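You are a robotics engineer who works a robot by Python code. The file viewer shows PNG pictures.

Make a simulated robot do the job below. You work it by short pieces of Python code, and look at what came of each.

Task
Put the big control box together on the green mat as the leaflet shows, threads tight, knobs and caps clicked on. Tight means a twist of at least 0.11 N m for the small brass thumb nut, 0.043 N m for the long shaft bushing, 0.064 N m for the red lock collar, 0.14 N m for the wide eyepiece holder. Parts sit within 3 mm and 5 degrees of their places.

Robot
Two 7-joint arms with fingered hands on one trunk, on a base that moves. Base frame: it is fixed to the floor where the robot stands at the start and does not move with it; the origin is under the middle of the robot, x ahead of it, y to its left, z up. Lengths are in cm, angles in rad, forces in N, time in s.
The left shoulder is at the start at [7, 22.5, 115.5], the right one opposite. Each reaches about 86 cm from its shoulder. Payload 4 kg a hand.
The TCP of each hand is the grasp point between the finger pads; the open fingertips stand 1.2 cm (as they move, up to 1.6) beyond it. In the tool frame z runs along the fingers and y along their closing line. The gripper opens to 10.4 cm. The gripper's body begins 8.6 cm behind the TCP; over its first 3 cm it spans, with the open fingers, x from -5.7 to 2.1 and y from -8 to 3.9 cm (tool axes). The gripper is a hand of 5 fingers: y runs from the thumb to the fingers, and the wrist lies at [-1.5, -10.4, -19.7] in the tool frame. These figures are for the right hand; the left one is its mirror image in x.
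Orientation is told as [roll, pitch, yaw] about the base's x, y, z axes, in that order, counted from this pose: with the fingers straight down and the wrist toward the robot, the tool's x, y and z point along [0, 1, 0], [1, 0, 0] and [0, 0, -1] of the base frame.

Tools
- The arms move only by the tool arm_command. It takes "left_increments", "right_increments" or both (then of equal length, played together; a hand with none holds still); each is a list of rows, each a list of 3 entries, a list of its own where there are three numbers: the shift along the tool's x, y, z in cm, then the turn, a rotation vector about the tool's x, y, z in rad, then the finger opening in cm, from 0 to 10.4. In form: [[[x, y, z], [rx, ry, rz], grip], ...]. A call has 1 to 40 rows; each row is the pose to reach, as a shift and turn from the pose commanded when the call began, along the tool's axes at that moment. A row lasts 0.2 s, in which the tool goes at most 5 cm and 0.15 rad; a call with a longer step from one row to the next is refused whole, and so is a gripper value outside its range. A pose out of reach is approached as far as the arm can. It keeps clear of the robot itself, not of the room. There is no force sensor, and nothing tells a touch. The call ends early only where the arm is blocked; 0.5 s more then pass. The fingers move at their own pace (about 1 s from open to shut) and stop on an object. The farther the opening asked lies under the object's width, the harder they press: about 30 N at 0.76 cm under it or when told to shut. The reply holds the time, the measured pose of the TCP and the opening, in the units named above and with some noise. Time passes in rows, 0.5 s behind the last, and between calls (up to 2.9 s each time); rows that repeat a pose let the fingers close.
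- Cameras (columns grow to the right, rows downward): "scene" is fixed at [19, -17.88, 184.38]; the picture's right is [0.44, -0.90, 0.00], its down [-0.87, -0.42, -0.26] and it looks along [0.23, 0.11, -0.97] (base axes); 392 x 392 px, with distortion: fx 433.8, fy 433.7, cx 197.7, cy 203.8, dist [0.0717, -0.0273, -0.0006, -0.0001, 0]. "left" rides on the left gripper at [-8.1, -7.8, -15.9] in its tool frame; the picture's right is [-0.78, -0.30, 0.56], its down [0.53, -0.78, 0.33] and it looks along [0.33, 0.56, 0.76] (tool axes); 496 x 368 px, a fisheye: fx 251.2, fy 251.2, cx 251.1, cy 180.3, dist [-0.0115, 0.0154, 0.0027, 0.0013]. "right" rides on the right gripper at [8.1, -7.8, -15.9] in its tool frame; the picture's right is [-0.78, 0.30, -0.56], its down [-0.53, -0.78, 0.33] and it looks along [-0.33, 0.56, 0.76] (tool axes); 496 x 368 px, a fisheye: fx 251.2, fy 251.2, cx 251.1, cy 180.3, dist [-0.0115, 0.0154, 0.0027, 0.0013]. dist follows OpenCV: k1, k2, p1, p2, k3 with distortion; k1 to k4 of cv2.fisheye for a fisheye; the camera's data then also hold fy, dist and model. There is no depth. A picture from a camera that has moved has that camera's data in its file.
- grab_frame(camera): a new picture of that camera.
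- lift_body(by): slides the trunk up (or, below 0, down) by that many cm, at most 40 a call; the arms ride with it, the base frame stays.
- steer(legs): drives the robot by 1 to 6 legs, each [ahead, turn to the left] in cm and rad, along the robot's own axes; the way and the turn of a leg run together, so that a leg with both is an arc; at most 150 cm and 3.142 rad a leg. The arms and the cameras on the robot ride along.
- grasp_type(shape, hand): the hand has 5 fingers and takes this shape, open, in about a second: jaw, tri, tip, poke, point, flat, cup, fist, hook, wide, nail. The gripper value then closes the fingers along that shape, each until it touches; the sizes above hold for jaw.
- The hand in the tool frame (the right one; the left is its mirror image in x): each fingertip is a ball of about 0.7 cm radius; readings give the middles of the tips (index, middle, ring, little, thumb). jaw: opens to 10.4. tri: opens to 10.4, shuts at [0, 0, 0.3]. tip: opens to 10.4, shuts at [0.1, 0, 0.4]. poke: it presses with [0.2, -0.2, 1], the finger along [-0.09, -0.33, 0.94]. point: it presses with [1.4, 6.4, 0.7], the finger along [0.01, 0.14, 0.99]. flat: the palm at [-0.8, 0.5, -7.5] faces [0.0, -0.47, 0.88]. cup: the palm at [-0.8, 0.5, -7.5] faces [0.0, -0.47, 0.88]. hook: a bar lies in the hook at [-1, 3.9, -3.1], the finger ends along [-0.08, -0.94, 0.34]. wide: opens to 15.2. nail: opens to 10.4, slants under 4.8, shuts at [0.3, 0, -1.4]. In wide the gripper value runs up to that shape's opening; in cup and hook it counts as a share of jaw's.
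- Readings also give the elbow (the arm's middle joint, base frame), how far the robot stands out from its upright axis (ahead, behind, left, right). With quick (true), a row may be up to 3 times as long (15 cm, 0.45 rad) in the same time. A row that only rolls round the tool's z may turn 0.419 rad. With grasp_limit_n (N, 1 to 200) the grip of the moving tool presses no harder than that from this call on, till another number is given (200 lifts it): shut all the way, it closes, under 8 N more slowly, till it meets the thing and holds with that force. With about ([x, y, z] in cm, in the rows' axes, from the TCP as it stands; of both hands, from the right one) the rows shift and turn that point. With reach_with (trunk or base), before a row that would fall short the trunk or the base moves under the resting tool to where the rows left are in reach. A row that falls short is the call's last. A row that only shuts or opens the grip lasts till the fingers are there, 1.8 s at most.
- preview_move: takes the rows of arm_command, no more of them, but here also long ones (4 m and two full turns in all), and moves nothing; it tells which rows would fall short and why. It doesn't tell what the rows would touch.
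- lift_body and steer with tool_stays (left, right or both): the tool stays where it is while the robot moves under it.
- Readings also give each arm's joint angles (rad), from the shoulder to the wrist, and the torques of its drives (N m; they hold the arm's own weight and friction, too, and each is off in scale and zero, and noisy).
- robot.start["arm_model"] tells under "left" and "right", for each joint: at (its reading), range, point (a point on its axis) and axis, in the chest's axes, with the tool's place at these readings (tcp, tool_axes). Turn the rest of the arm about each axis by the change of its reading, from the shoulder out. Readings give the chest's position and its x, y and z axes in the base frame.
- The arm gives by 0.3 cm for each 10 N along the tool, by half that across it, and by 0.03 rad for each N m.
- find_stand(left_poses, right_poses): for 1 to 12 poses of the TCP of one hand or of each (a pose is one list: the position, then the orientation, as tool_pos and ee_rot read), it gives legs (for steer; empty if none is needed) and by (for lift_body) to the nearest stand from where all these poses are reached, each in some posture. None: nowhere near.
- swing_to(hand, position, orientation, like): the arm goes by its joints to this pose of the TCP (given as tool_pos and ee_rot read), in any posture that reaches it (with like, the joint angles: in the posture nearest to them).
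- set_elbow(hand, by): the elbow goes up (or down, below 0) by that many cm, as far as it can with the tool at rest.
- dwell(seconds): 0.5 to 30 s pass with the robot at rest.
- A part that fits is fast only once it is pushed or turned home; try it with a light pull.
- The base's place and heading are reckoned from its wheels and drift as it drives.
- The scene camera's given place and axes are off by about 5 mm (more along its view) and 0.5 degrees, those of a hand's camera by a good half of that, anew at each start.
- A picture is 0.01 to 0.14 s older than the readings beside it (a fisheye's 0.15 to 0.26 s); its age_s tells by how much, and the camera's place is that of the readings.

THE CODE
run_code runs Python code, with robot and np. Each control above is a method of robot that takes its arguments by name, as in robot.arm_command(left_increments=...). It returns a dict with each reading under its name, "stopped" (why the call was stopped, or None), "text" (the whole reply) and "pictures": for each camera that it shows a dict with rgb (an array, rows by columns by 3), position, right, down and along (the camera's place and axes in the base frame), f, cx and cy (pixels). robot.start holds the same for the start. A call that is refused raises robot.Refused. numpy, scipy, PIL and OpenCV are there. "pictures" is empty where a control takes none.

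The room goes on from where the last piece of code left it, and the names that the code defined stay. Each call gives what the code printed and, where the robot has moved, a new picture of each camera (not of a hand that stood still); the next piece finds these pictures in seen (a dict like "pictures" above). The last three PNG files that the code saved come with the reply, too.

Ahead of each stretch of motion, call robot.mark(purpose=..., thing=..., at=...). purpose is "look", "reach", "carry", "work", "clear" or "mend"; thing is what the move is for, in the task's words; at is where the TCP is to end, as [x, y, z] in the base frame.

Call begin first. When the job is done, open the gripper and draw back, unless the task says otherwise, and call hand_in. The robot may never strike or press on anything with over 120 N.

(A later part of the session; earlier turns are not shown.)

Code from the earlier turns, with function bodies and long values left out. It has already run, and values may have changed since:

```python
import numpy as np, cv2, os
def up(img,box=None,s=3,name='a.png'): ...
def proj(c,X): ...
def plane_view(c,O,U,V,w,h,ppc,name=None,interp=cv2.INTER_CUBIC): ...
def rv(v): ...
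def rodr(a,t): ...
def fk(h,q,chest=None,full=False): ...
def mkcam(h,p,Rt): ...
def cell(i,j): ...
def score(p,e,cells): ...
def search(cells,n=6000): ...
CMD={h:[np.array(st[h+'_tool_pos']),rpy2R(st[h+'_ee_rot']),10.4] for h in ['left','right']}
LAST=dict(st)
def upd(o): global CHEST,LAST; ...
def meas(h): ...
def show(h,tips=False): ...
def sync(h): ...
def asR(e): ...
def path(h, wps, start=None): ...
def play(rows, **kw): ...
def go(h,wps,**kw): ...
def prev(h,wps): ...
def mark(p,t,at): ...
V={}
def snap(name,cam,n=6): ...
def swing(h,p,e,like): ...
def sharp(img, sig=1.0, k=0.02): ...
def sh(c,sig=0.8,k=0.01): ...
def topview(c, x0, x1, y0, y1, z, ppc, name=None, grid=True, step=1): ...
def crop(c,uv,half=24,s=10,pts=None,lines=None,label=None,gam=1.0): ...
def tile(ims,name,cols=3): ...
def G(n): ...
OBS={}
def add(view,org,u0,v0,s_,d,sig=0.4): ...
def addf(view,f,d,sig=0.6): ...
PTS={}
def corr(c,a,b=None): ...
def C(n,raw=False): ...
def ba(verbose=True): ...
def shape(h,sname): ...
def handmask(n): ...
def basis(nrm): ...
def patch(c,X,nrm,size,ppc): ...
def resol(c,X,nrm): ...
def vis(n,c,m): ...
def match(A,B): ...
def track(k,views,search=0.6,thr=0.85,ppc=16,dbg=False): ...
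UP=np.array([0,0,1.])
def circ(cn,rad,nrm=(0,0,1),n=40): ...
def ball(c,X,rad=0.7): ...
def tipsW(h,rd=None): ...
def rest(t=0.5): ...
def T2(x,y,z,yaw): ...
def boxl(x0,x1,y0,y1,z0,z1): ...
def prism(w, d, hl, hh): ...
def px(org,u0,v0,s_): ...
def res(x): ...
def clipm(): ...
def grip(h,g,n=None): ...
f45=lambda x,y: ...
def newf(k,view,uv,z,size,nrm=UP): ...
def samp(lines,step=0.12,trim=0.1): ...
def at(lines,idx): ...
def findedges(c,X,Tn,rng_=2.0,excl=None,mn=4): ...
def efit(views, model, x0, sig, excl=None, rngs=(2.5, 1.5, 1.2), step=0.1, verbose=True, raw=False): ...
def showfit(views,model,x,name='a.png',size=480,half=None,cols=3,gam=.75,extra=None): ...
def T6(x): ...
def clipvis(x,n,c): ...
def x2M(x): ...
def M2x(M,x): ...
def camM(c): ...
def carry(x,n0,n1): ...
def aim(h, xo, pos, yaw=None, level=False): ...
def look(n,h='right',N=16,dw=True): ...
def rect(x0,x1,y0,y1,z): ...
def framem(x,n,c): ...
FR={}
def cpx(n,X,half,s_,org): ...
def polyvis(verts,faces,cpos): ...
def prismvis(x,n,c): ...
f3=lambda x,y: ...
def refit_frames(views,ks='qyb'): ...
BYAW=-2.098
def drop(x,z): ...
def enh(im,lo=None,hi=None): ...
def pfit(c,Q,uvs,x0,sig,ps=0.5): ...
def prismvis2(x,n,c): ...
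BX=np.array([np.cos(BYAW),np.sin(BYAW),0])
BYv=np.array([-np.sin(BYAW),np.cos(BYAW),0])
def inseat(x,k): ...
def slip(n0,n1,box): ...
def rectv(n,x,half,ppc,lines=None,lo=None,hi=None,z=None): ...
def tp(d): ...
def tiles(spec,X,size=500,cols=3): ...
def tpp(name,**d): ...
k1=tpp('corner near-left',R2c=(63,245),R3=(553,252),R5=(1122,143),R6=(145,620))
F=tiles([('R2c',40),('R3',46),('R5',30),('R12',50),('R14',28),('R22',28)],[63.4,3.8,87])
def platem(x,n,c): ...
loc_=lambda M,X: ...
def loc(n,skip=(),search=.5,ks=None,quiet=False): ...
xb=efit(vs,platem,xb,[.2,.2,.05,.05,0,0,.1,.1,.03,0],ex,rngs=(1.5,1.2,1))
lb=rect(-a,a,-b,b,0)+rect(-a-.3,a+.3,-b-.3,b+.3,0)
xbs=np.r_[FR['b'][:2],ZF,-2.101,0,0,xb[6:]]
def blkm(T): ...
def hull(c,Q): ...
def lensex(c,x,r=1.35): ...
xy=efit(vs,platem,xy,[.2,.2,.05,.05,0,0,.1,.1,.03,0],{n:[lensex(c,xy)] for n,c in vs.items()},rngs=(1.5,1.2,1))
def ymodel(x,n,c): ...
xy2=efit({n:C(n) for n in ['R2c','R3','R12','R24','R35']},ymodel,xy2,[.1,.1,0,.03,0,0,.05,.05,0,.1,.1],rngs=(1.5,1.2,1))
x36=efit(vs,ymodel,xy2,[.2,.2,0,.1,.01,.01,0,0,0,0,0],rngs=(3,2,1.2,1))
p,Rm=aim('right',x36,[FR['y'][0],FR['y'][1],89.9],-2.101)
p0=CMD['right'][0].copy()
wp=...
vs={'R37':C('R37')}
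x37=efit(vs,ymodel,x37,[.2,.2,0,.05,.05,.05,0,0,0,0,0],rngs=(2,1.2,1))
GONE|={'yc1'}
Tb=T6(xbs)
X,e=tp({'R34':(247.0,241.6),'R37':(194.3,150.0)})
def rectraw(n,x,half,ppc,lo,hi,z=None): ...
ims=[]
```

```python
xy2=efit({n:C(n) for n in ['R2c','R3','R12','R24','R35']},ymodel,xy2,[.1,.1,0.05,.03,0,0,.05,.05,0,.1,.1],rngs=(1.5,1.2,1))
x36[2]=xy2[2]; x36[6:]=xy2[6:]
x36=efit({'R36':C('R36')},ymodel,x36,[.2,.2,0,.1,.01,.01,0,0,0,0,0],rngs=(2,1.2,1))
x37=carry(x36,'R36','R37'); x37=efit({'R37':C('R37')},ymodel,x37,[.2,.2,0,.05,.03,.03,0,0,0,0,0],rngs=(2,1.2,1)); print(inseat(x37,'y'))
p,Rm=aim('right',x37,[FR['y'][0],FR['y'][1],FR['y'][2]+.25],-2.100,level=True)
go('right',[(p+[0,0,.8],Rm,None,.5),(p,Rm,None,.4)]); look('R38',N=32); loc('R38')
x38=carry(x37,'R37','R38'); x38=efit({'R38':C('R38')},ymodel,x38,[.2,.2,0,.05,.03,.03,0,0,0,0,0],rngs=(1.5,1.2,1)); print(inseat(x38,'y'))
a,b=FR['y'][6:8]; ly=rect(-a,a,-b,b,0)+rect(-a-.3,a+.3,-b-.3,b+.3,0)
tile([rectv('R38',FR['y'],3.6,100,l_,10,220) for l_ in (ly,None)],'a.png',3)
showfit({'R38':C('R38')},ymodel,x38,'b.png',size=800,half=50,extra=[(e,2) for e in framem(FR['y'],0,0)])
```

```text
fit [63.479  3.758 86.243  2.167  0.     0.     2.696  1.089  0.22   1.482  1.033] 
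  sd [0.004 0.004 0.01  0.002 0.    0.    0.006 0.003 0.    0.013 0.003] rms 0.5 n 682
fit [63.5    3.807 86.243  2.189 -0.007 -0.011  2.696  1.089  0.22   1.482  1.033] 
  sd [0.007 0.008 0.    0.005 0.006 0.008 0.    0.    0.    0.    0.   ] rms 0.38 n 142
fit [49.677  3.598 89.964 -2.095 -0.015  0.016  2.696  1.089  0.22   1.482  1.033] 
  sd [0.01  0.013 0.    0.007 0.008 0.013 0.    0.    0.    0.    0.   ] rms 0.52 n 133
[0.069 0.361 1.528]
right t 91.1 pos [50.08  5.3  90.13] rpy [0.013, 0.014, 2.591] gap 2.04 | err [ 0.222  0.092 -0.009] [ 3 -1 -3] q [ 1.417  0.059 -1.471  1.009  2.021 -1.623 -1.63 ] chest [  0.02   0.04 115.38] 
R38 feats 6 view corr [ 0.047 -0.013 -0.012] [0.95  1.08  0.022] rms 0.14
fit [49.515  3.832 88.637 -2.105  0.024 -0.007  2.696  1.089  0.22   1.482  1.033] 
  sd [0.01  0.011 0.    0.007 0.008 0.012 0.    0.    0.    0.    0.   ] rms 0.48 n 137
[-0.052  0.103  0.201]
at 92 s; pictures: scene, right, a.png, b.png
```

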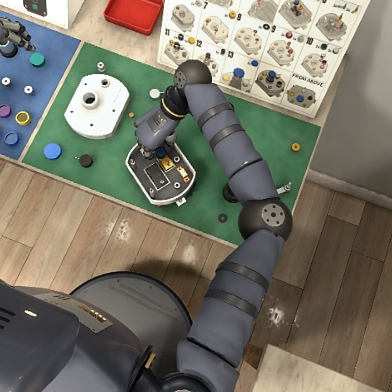

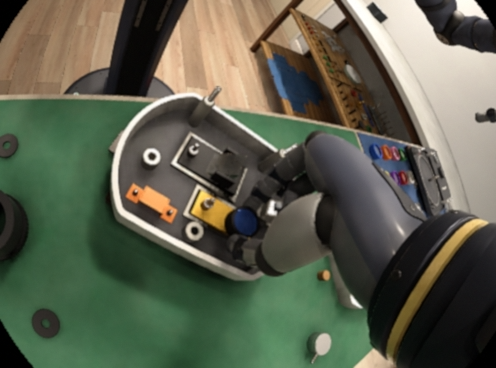

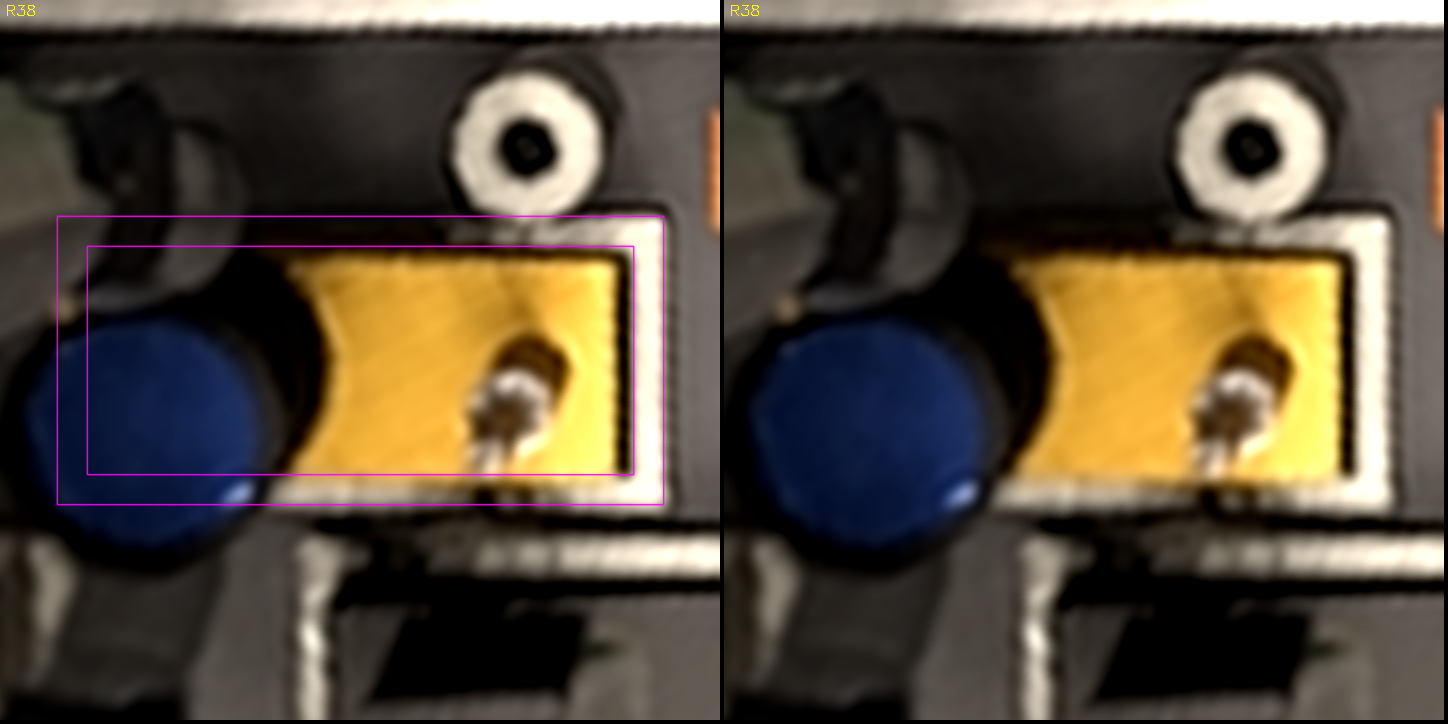

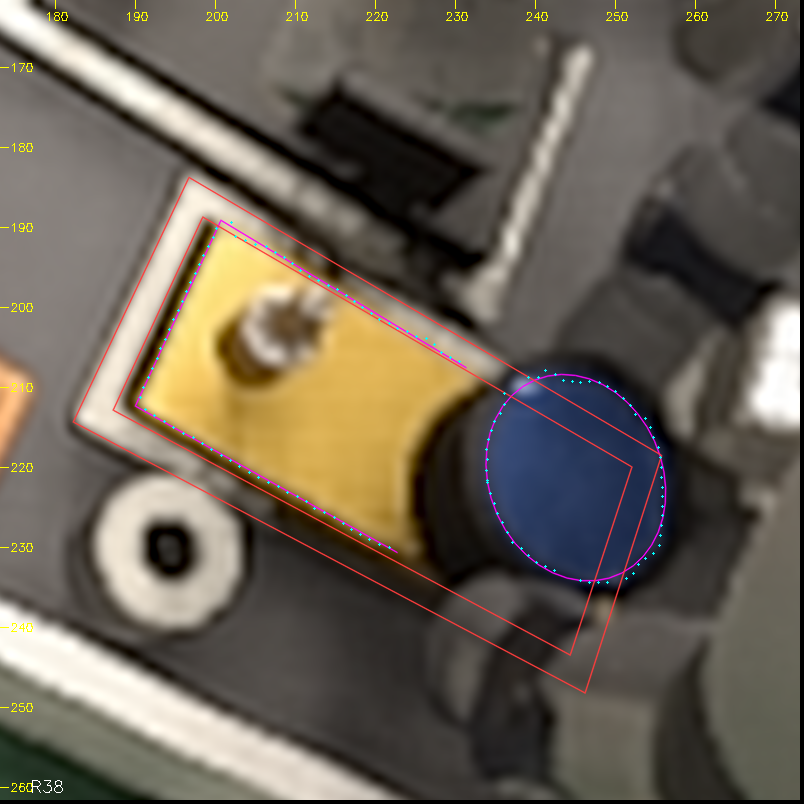

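```python
tq0=np.array(LAST['right_joint torques'])
p,Rm=aim('right',x38,[FR['y'][0],FR['y'][1],FR['y'][2]+.1],-2.100)
go('right',[(p,Rm,None,.08)]); look('R39',N=32); loc('R39')
x39=carry(x38,'R38','R39'); x39=efit({'R39':C('R39')},ymodel,x39,[.2,.2,0,.05,.03,.03,0,0,0,0,0],rngs=(1.5,1.2,1)); print(inseat(x39,'y'))
tile([rectv(n,FR['y'],3.6,100,ly,10,220) for n in ('R38','R39')],'a.png',3)
```

```text
right t 92.2 pos [49.87  5.29 90.04] rpy [0.012, 0.014, 2.601] gap 2.04 | err [0.135 0.072 0.001] [ 4 -1  1] q [ 1.415  0.061 -1.471  1.016  2.019 -1.625 -1.634] chest [  0.01   0.03 115.38] 
R39 feats 6 view corr [-0.04   0.038 -0.083] [-2.038 -1.271  0.064] rms 0.16
fit [49.416  3.837 88.57  -2.102  0.024  0.014  2.696  1.089  0.22   1.482  1.033] 
  sd [0.009 0.011 0.    0.007 0.008 0.013 0.    0.    0.    0.    0.   ] rms 0.45 n 136
[-0.006  0.015  0.134]
at 93 s; pictures: scene, a.png
```

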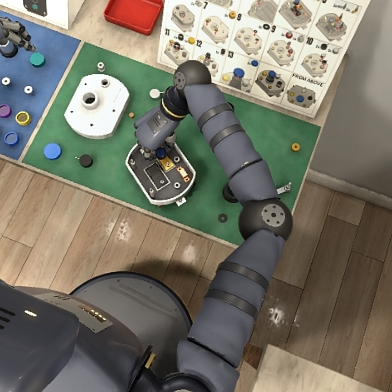

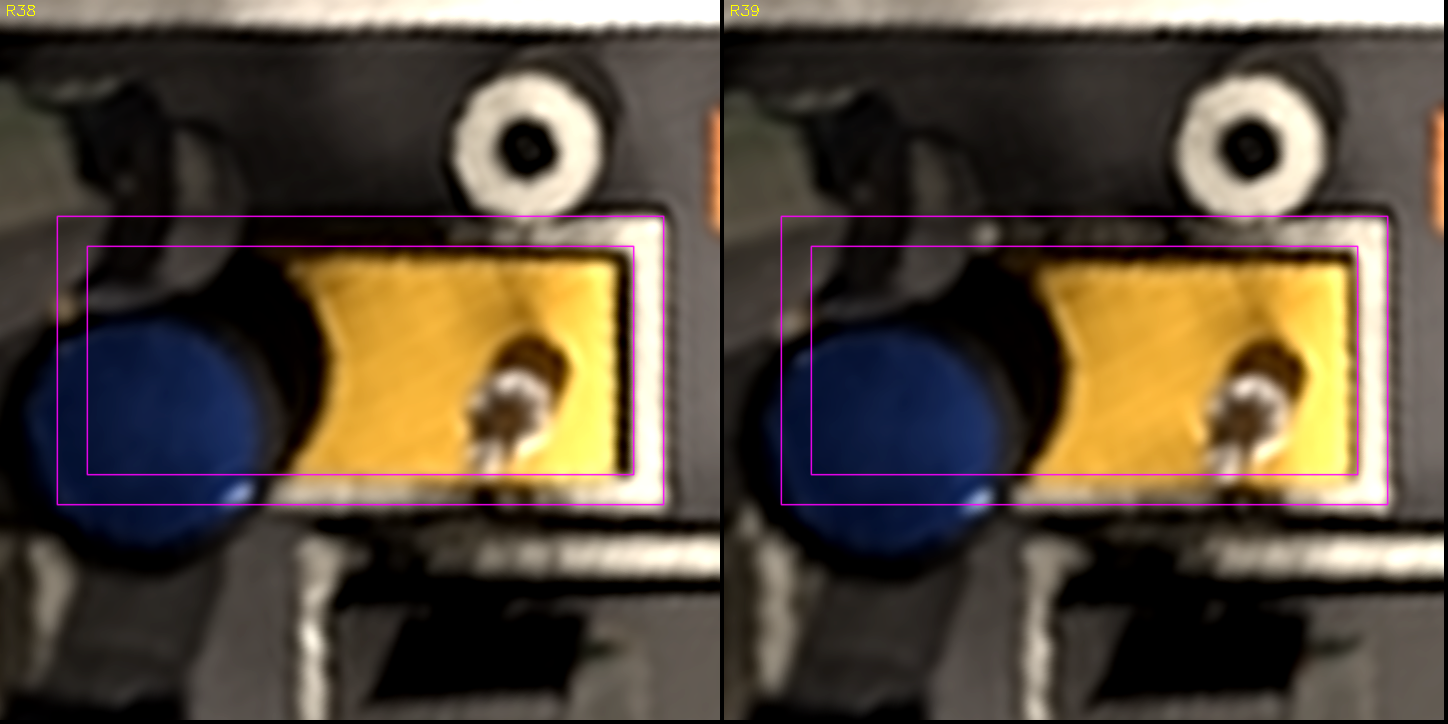

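```python
go('right',[(CMD['right'][0]-[0,0,.55],None,None,.15)]); look('R40',N=32); loc('R40'); print(np.array(LAST['right_joint torques'])-tq0)
x40=carry(x39,'R39','R40'); print(inseat(x40,'y')); x40=efit({'R40':C('R40')},ymodel,x40,[.03,.03,.2,.05,.05,.05,0,0,0,0,0],rngs=(1.5,1.2,1)); print(inseat(x40,'y'))
tile([rectv(n,FR['y'],3.6,100,None,10,220) for n in ('R39','R40')],'a.png',3)
```

```text
right t 93.6 pos [49.78  5.15 89.6 ] rpy [0.012, 0.014, 2.601] gap 1.97 | err [ 0.045 -0.068  0.111] [ 4 -1  1] q [ 1.414  0.058 -1.494  1.007  2.03  -1.609 -1.648] chest [ -0.08  -0.06 115.61] 
R40 feats 6 view corr [-0.014  0.055 -0.023] [-1.811 -0.35  -0.637] rms 0.12
[-1.73 -0.24 -1.56 -0.12 -0.3   0.18 -0.02]
[-0.031 -0.031 -0.261]
fit [49.393  3.877 88.199 -2.068 -0.002 -0.005  2.696  1.089  0.22   1.482  1.033] 
  sd [0.013 0.022 0.033 0.007 0.01  0.013 0.    0.    0.    0.    0.   ] rms 0.57 n 122
[-0.029 -0.025 -0.237]
at 94 s; pictures: scene, right, a.png
```

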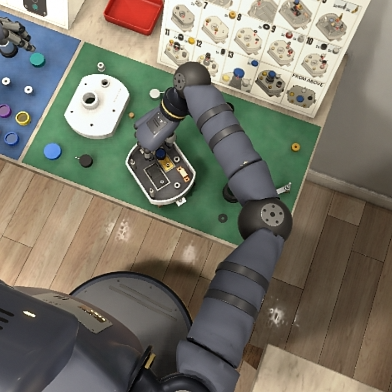

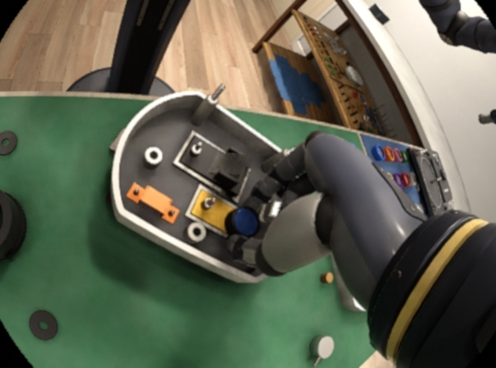

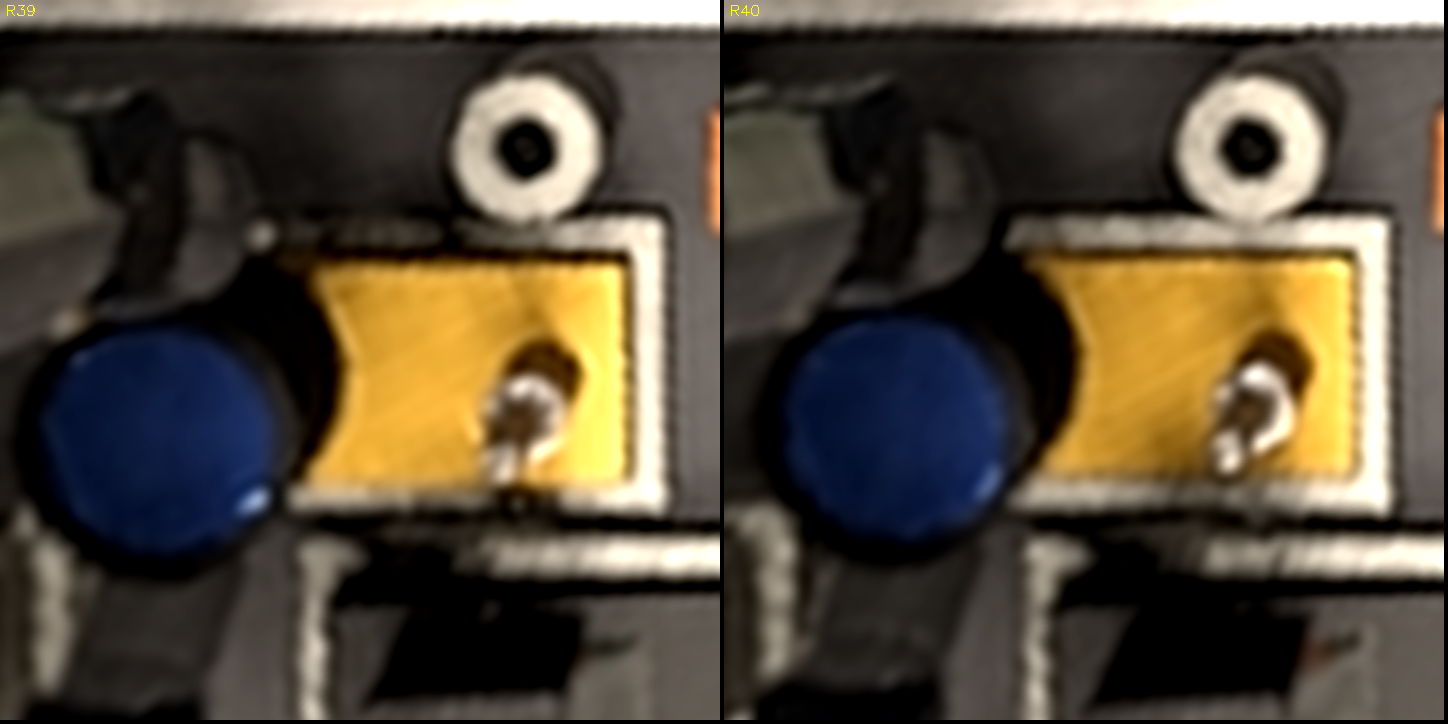

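```python
p=CMD['right'][0].copy()
mark('work','yellow board',p-[0,0,.25])
go('right',[(p-[0,0,.25],None,None,.15)])
pb=np.r_[FR['b'][:2],93.0]-1.3*BX
mark('clear','yellow board',pb)
go('right',[(p+[0,0,.1],None,3.1),(p+[0,0,.1],None,3.1),(p+[0,0,1.2],None,3.1,.6),(p+[0,0,3.4],(0,0,2.6),3.1,1.2),(pb+[0,0,.6],None,0.2,1.5)]); look('R41',N=32); loc('R41')
cen=np.r_[(FR['b'][:3]+FR['y'][:3])/2,BYAW,0,0]
tile([rectv(n,cen,5,75,None,10,200) for n in ('R40','R41')],'a.png',3)
```

```text
right t 94.7 pos [49.78  5.15 89.57] rpy [0.012, 0.014, 2.601] gap 1.97 | err [ 0.045 -0.068  0.331] [ 4 -1  1] q [ 1.412  0.058 -1.492  1.007  2.03  -1.609 -1.649] chest [ -0.1   -0.08 115.59] 
right t 97.0 pos [45.68  4.6  93.65] rpy [0.001, 0.003, 2.602] gap 0.84 | err [0.041 0.083 0.05 ] [-2 -2  2] q [ 1.45   0.173 -1.454  1.29   2.07  -1.574 -1.477] chest [ -0.02   0.03 115.7 ] 
R41 feats 5 view corr [ 0.007  0.045 -0.026] [-1.308 -0.237 -1.493] rms 0.13
at 98 s; pictures: scene, right, a.png
```

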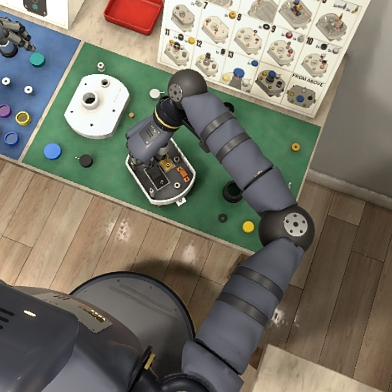

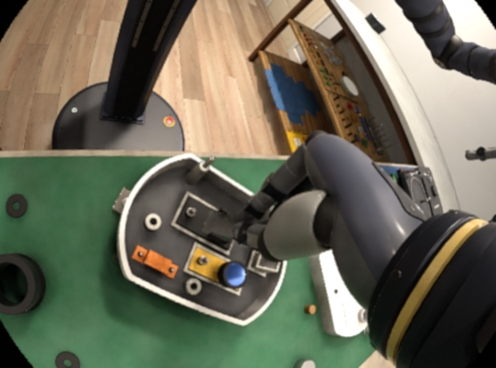

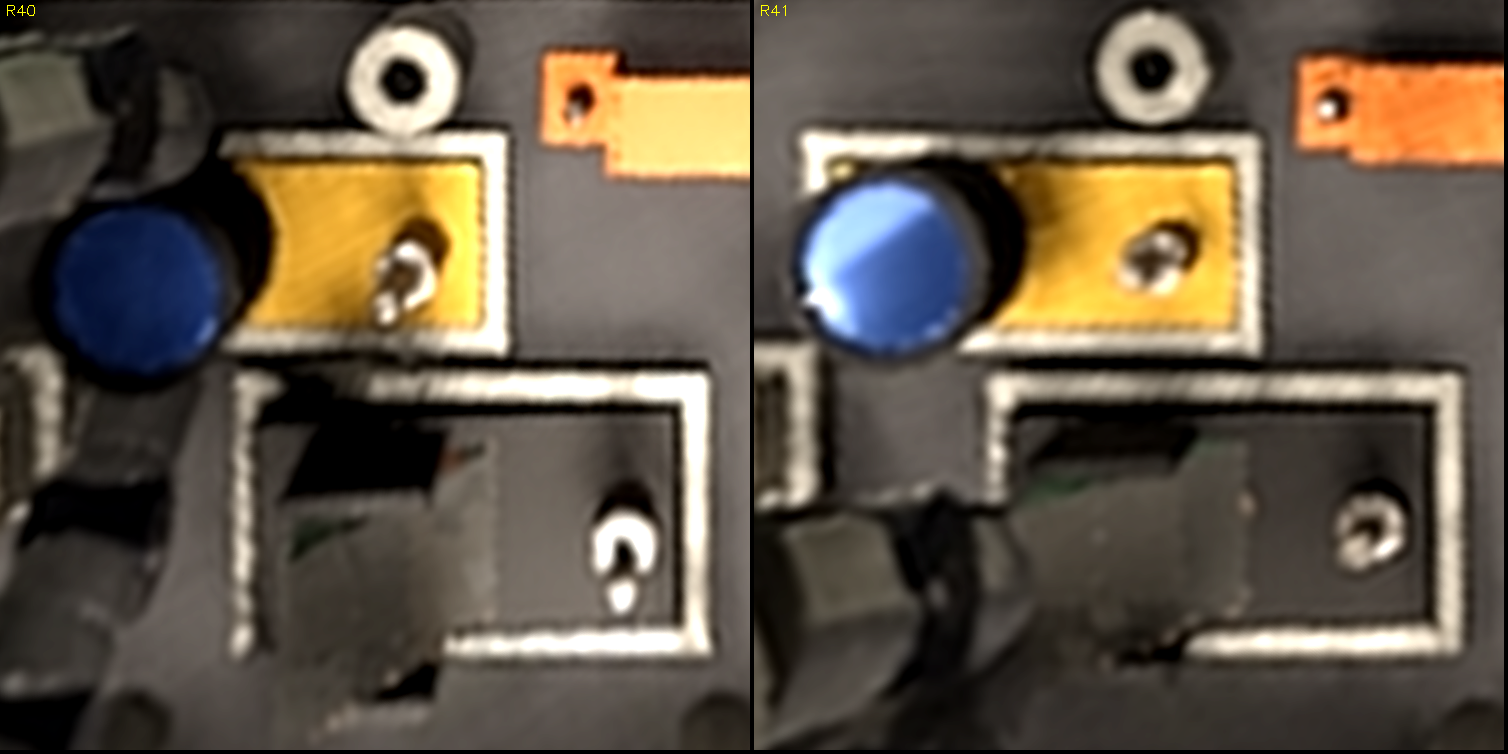

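```python
vs={n:C(n) for n in ['R2c','R3','R5','R6','R9']}
ex={'R2c':[[[236,265],[290,265],[290,292],[266,292],[266,280],[236,280]]],'R3':[[[250,270],[292,270],[292,283],[250,283]],[[300,290],[315,290],[315,301],[300,301]]],'R5':[[[280,280],[296,283],[296,294],[282,290]],[[294,305],[305,305],[305,315],[294,315]]],'R6':[[[334,309],[350,309],[348,324],[340,326]],[[340,334],[352,334],[352,343],[340,343]]]}
ex['R9']=[np.array(p_)+(proj(C('R9'),k1)-proj(C('R6'),k1)) for p_ in ex['R6']]
xb=efit(vs,platem,xb,[.2,.2,.05,.05,0,0,.1,.1,.03,0],ex,rngs=(1.5,1.2,1))
X,e=tp({'R24':(249.3,201.8),'R6':(346.8,313.7),'R5':(292.6,285.5)}); print(loc_(x2M(xb),X),e)
X,e=tp({'R24':(254.6,221),'R3':(288.7,284),'R2c':(257,277)}); print(loc_(x2M(xb),X),e)
X,e=tp({'R24':(259,211.5),'R6':(346.6,321.5),'R5':(295.8,291.3)}); print('cheek',loc_(x2M(xb),X),e)
X,e=tp({'R2c':F['R2c'](0,0)*0+cpx('R2c',[62.6,-16.5,87],34,250/34,(0,0))(432,157),'R6':(348.8,339.3),'R5':(302,310.1)}); print('post',loc_(x2M(xb),X),e)
show('right',True)
```

```text
fit [ 63.941 -16.3    86.203  -1.243   0.      0.      2.83    1.513   0.273   1.   ] 
  sd [0.008 0.009 0.01  0.002 0.    0.    0.01  0.007 0.018 0.   ] rms 0.4 n 576
[-1.631  1.205  2.293] 1.0
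[0.467 1.218 0.279] 0.8
cheek [-0.185  1.406  1.595] 0.4
post [2.023 0.141 1.956] 0.2
right t 97.6 pos [45.7   4.62 93.62] rpy [0.003, 0.001, 2.603] gap 0.0 | err [0.061 0.103 0.02 ] [-3  1  3] q [ 1.449  0.173 -1.454  1.286  2.072 -1.576 -1.478] chest [ -0.01   0.04 115.7 ] 
   tips [[0.21, 0.48, 0.37], [-0.82, -0.4, -4.61], [-2.52, -0.73, -5.51], [-3.55, -0.86, -6.18], [0.07, -0.82, 0.39]]
at 98 s; pictures: none, as the robot has not moved
```

```python
pb=np.r_[FR['b'][:2],92.3]-1.95*BX
mark('work','black board',pb-[0,0,.8])
go('right',[(pb,None,0.1,.7)],grasp_limit_n=15); tq0=np.array(LAST['right_joint torques'])
go('right',[(pb-[0,0,.75],None,None,.2)]); look('R42',N=24); loc('R42'); print(np.array(LAST['right_joint torques'])-tq0)
tile([rectv(n,cen,5,75,None,10,200) for n in ('R41','R42')],'a.png',3)
```

```text
right t 98.8 pos [46.01  5.11 92.45] rpy [0.001, 0.001, 2.603] gap 0.0 | err [0.044 0.032 0.15 ] [-1  0  3] q [ 1.429  0.15  -1.461  1.25   2.054 -1.569 -1.499] chest [ -0.05   0.03 115.7 ] 
right t 100.3 pos [45.86  5.22 92.26] rpy [-0.003, -0.001, 2.602] gap 0.0 | err [-0.106  0.142  0.71 ] [ 3 -1  2] q [ 1.424  0.148 -1.459  1.248  2.051 -1.567 -1.503] chest [ -0.23  -0.06 115.72] 
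R42 feats 5 view corr [0.039 0.018 0.013] [-0.18   1.257 -1.13 ] rms 0.11
[-5.06 -0.02 -4.64 -0.94 -1.28 -0.17 -0.13]
at 109 s; pictures: scene, right, a.png
```

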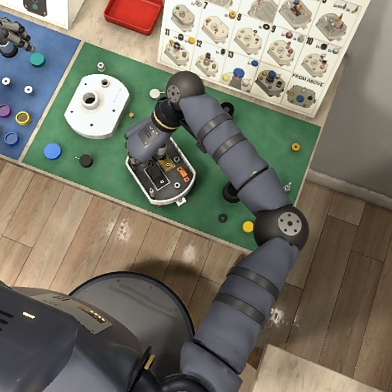

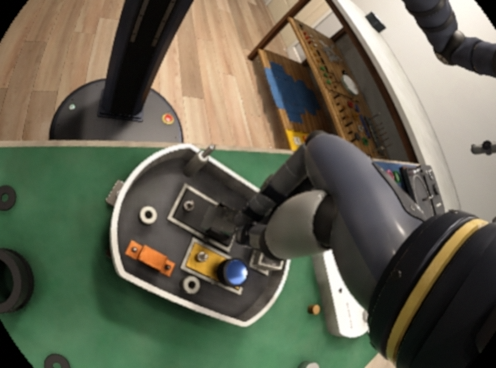

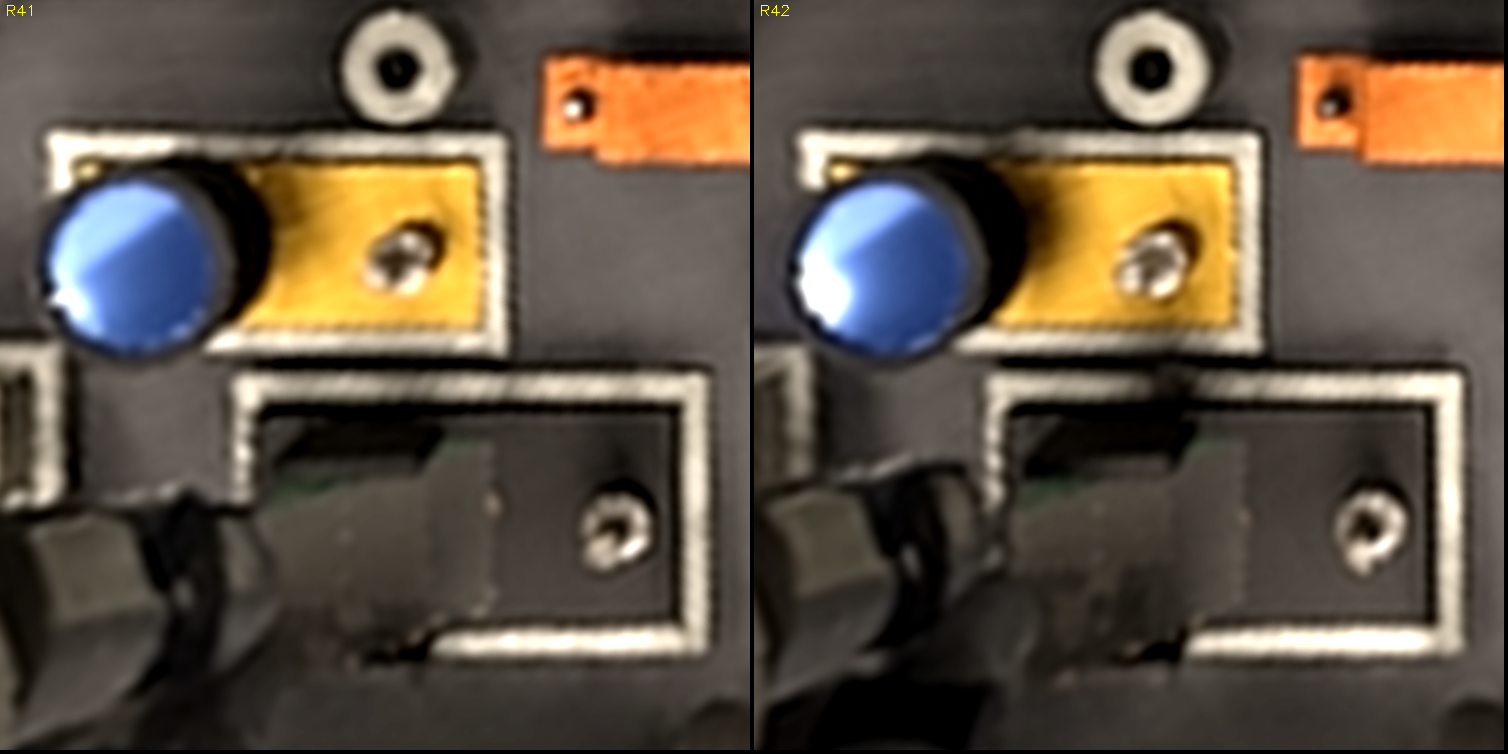

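```python
def tau(h,X,Fv,q=None):
    _,_,pts,axs=fk(h,LAST[h+'_joint angles'] if q is None else q,None,True); return np.array([axs[i]@np.cross((np.array(X)-pts[i])/100,Fv) for i in range(7)])
rest(); show('right',True); dt=np.array(LAST['right_joint torques'])-tq0; print(dt)
p,Rt=meas('right')
print('tip ',-tau('right',p-[0,0,1.1],[0,0,12])); print('stud',-tau('right',PTS['stS1'],[0,0,12]), Rt.T@(PTS['stS1']-p))
c=C('R42'); tile([enh(crop(c,(275,200),55,8,pts=[PTS['stS1']],lines=[(ball(c,t),1) for t in tipsW('right')]),0,170)],'a.png')
snap('L4','left',32); snap('S4','scene',16)
tile([enh(crop(C('L4'),proj(C('L4'),[45.5,7,93]),36,10,pts=[PTS['stS1'],p]),0,200),enh(crop(C('S4'),proj(C('S4'),[45.5,7,93]),30,12,pts=[PTS['stS1'],p]),0,200)],'b.png')
```

```text
right t 111.0 pos [45.78  5.21 92.16] rpy [-0.003, -0.003, 2.602] gap 0.0 | err [-0.186  0.132  0.61 ] [4 1 2] q [ 1.424  0.148 -1.459  1.246  2.051 -1.567 -1.503] chest [ -0.19  -0.04 115.71] 
   tips [[0.31, 0.01, 0.3], [-0.92, -0.39, -4.68], [-2.45, -0.79, -5.52], [-3.71, -0.77, -6.2], [-0.46, -0.96, 0.39]]
[-4.96  0.05 -4.55 -0.74 -1.28 -0.09 -0.1 ]
tip  [-4.679  0.486 -3.947 -0.558 -1.269  0.057 -0.109]
stud [-4.534  0.554 -4.38  -0.602 -1.613 -0.225  0.087] [-2.708  3.027 -1.086]
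at 127 s; pictures: scene, a.png, b.png
```

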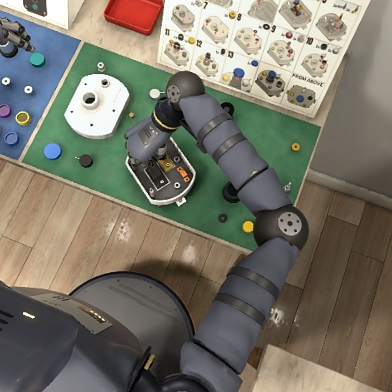

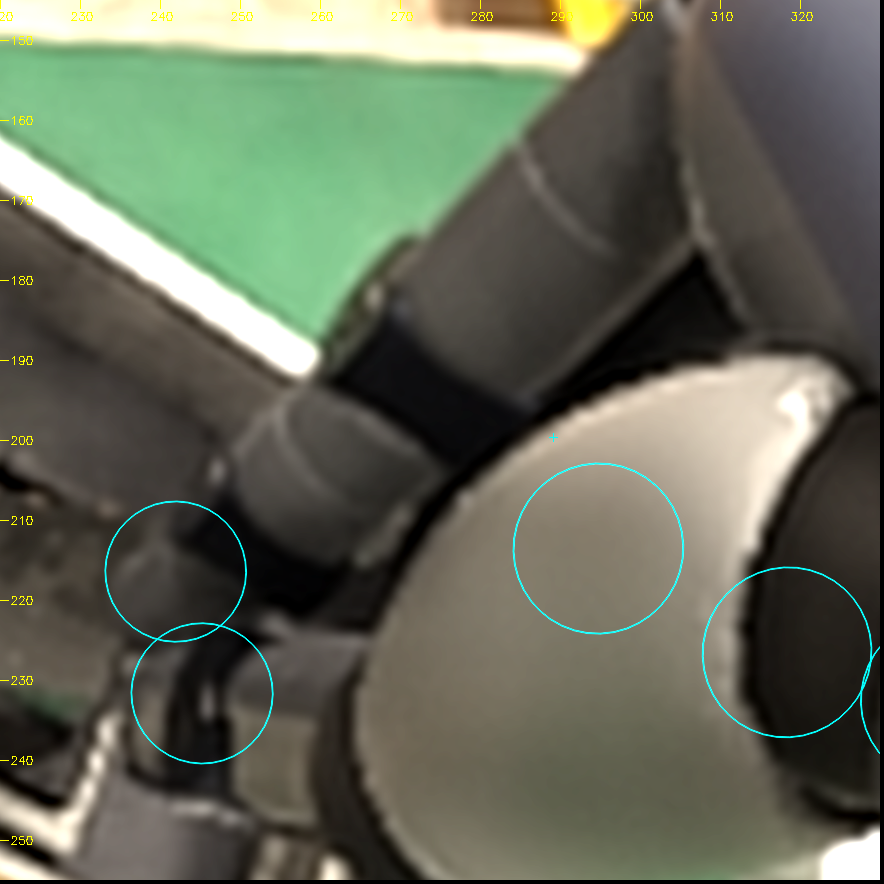

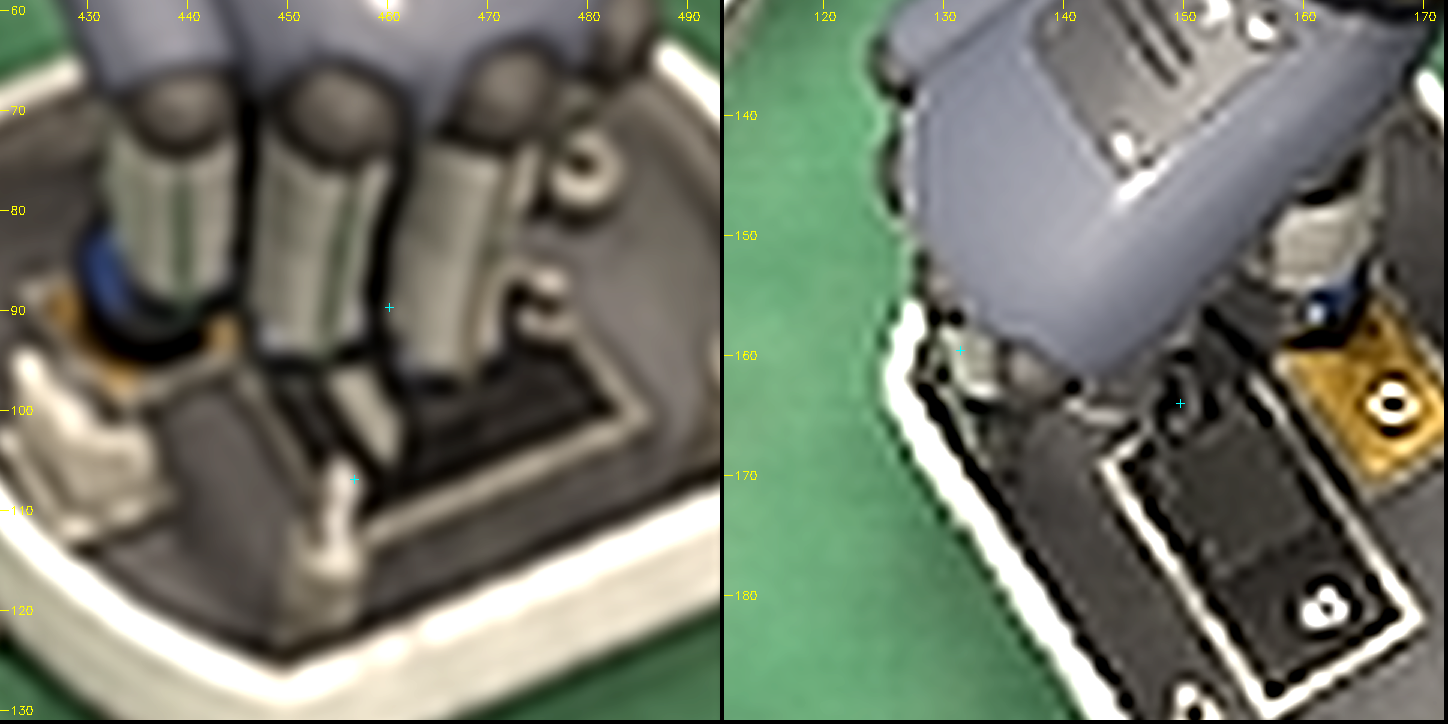

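```python
p=CMD['right'][0]+[0,0,.2]
for q in [p+.5*BX,p+.5*BX+.2*BYv]:
    go('right',[(q,None,None,.15)]); print(np.array(LAST['right_joint torques'])-tq0)
mark('clear','black board',p+[0,0,2])
go('right',[(p+.4*BX+[0,0,1.9],None,1.0,.7)]); look('R43',N=24); loc('R43')
tile([rectv(n,cen,5,75,None,10,200) for n in ('R41','R43')],'a.png',3)
```

```text
right t 130.0 pos [45.77  4.63 91.82] rpy [-0.001, 0.0, 2.602] gap 0.0 | err [ 0.056 -0.016  0.07 ] [ 1 -1  2] q [ 1.417  0.168 -1.459  1.276  2.046 -1.562 -1.496] chest [ -0.04   0.13 115.69] 
[-0.85  0.09 -1.4   0.21 -0.17 -0.27  0.06]
right t 130.9 pos [45.88  4.54 91.8 ] rpy [0.002, 0.001, 2.602] gap 0.0 | err [-0.007 -0.006  0.05 ] [-2  0  2] q [ 1.417  0.168 -1.459  1.269  2.044 -1.566 -1.501] chest [ -0.05   0.15 115.69] 
[-0.06  0.03 -0.3  -0.27  0.12 -0.12  0.02]
right t 132.0 pos [45.75  4.8  93.61] rpy [0.004, 0.001, 2.602] gap 0.84 | err [-0.015  0.067 -0.04 ] [-4  1  2] q [ 1.44   0.164 -1.438  1.279  2.058 -1.585 -1.471] chest [ -0.03   0.15 115.7 ] 
R43 feats 6 view corr [-0.008  0.006 -0.024] [-0.132 -0.606 -0.478] rms 0.15
at 132 s; pictures: scene, right, a.png
```

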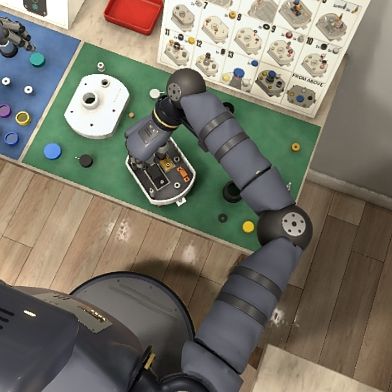

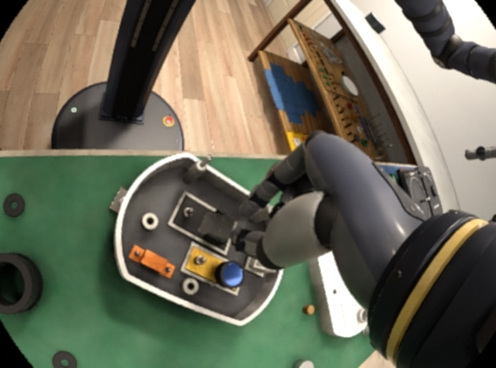

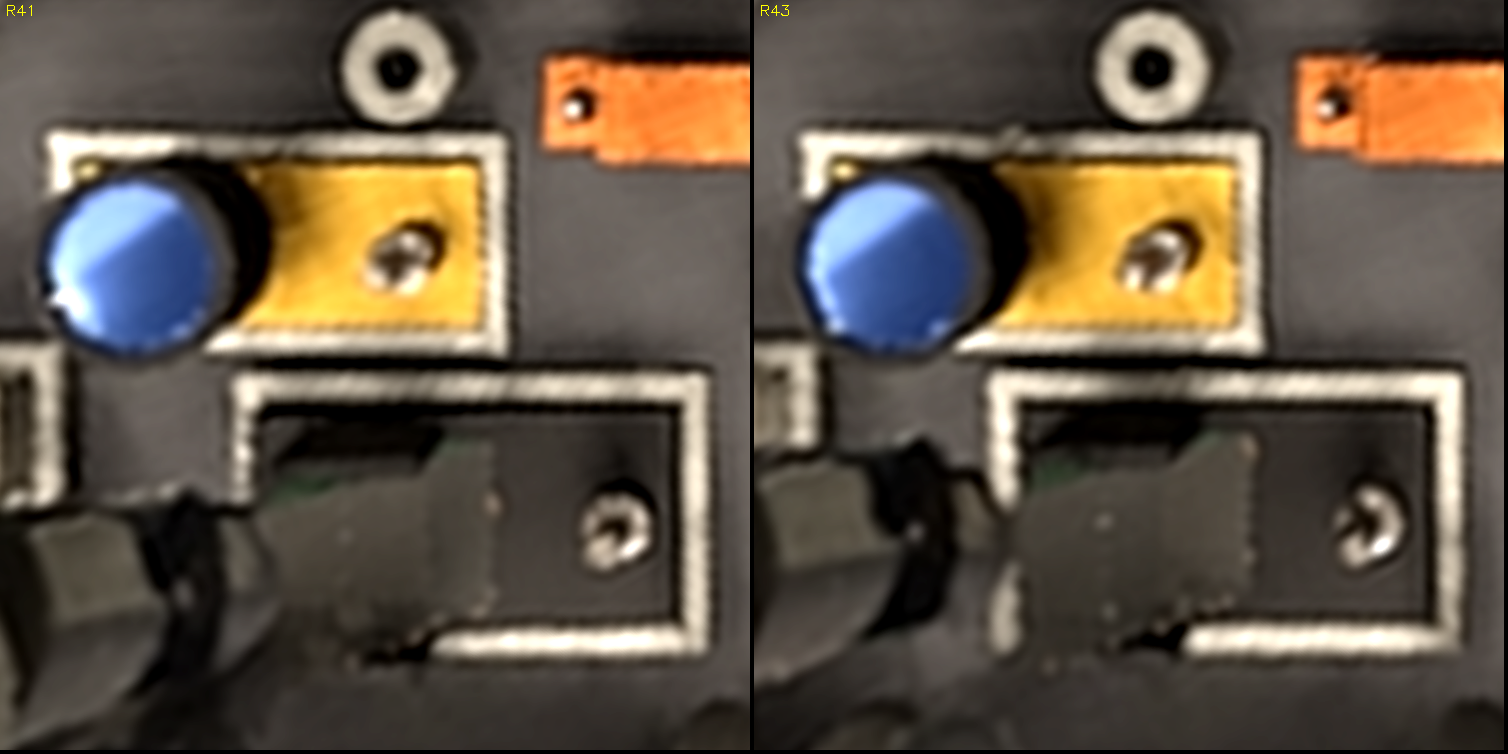

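```python
ims=[]
for X in [(55,-24,87),(45,-25.7,87)]:
    for n in V:
        if n in('R0','S0','L0','L1') or (n[0]=='R' and n in('R6','R9','R12','R24','R26','R34','R41','R37','R1')):
            c=C(n,True); d=np.array(X)-c['position']; uv=proj(c,np.array(X,float))
            if d@c['along']>0 and vis(n,c,patch(c,np.array(X,float),UP,2,4)[1]):
                hf=3.6*resol(c,np.array(X,float),UP)[0]; ims.append(crop(C(n),uv,hf,190/hf,label=n))
tile(ims,'a.png',4)
O_=PTS['leafBL']; LU=PTS['leafBR']-PTS['leafBL']; LU/=np.linalg.norm(LU); LV=PTS['leafTR']-PTS['leafBR']; LV-=LU*(LV@LU); LV/=np.linalg.norm(LV)
acc=[plane_view(C(n),O_+LV*27+LU*33,LU,-LV,8.6,9,75,None,cv2.INTER_LANCZOS4) for n in ['R1','R2c','R3','R24']]
tile(acc,'b.png',2)
```

```text
at 132 s; pictures: a.png, b.png
```

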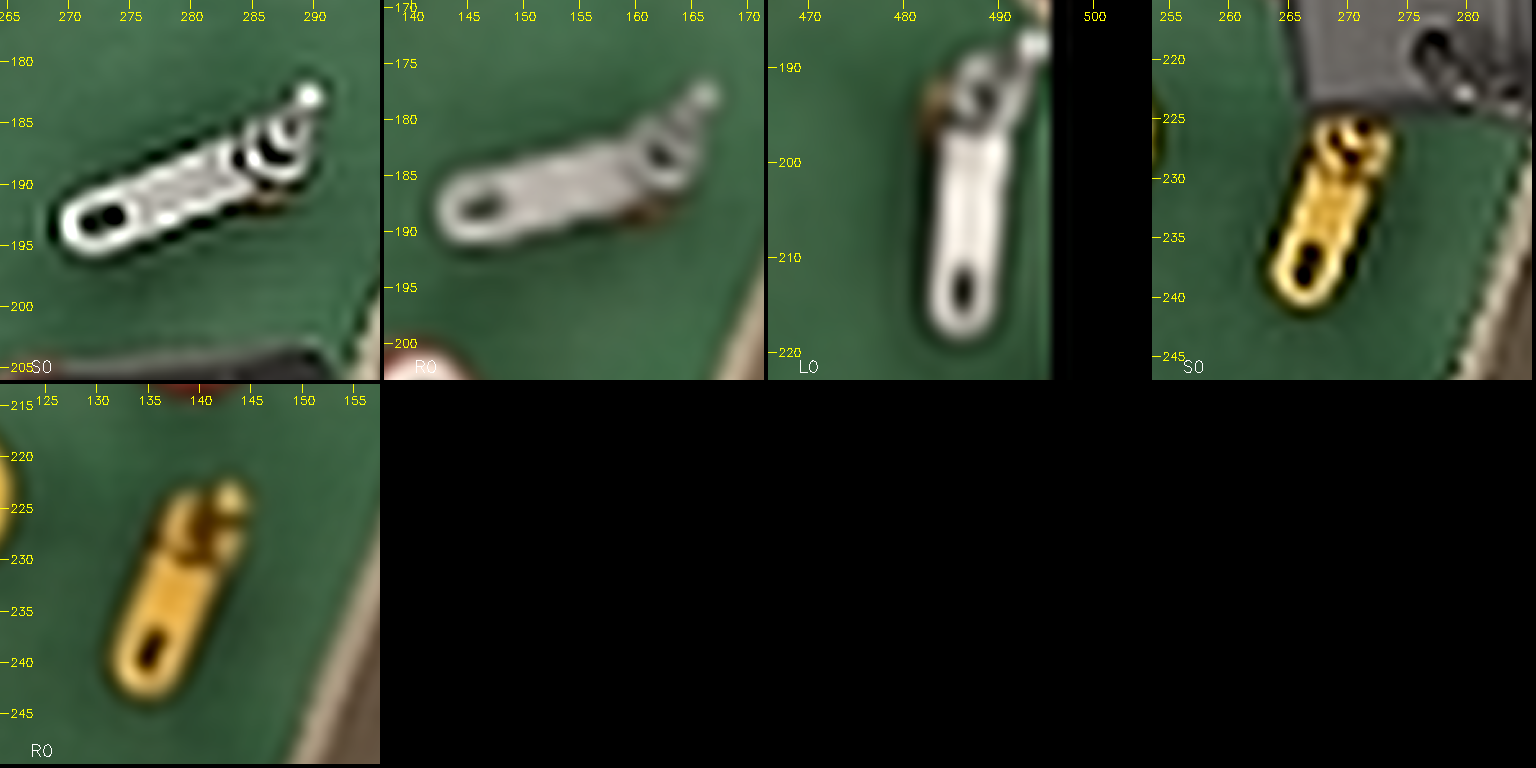

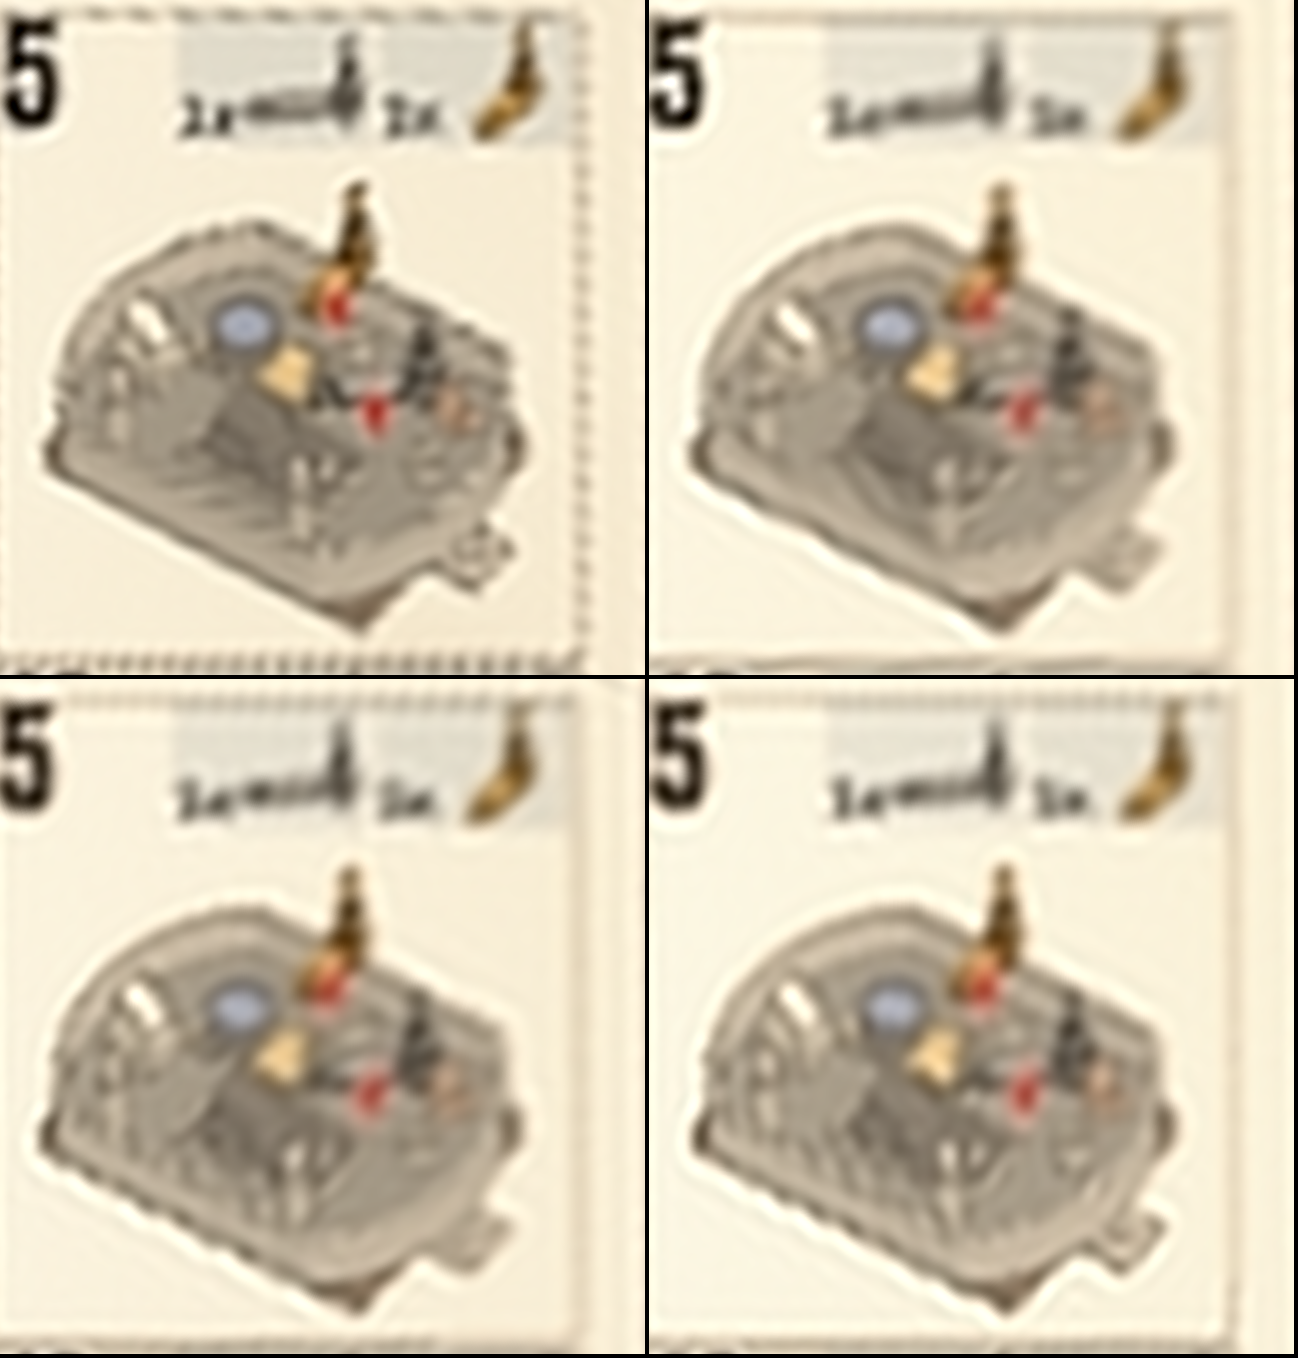

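```python
sh_s,e=tp({'R0':(166.2,177.8),'S0':(289.7,182.8),'L0':(493.7,187.6)}); print(sh_s,e)
sl_s,e=tp({'R0':(146.2,187.8),'S0':(272.9,192.8),'L0':(486.4,213.2)}); print(sl_s,e)
sl_b,e=tp({'R0':(135.2,238.9),'S0':(266.6,237.2)}); print(sl_b,e)
d=sl_s-sh_s; yw=np.arctan2(d[1],d[0])-np.pi/2; print(yw)
pg=np.r_[sh_s[:2],sh_s[2]+3.5]
mark('reach','silver lever',pg-[0,0,5])
wp=[((46.5,2.5,96),(0,0,2.4),2.5),((52,-17,96.5),(0,0,1.1),2.5),(pg,(0,0,yw),2.5,2.5)]
if prev('right',wp): go('right',wp)
look('R44',N=24); loc('R44')
up(np.clip(C('R44')['rgbf'],0,255).astype(np.uint8),(0,60,330,368),4.5,'r.png')
```

```text
[ 56.012 -24.99   91.445] 0.1
[ 53.453 -22.677  87.761] 0.3
[ 42.982 -25.558  88.669] 0.1
0.8355616502045722
preview right every row is in reach
right t 136.2 pos [ 55.91 -24.91  94.86] rpy [0.006, 0.003, 0.841] gap 2.52 | err [-0.102  0.08  -0.085] [2 6 5] q [ 1.494  1.084 -1.504  1.726  1.688 -0.946 -0.248] chest [  0.13   0.07 115.78] 
R44 feats 32 view corr [-0.004  0.022  0.041] [-0.656 -0.9   -0.27 ] rms 0.11
at 137 s; pictures: scene, right, r.png
```

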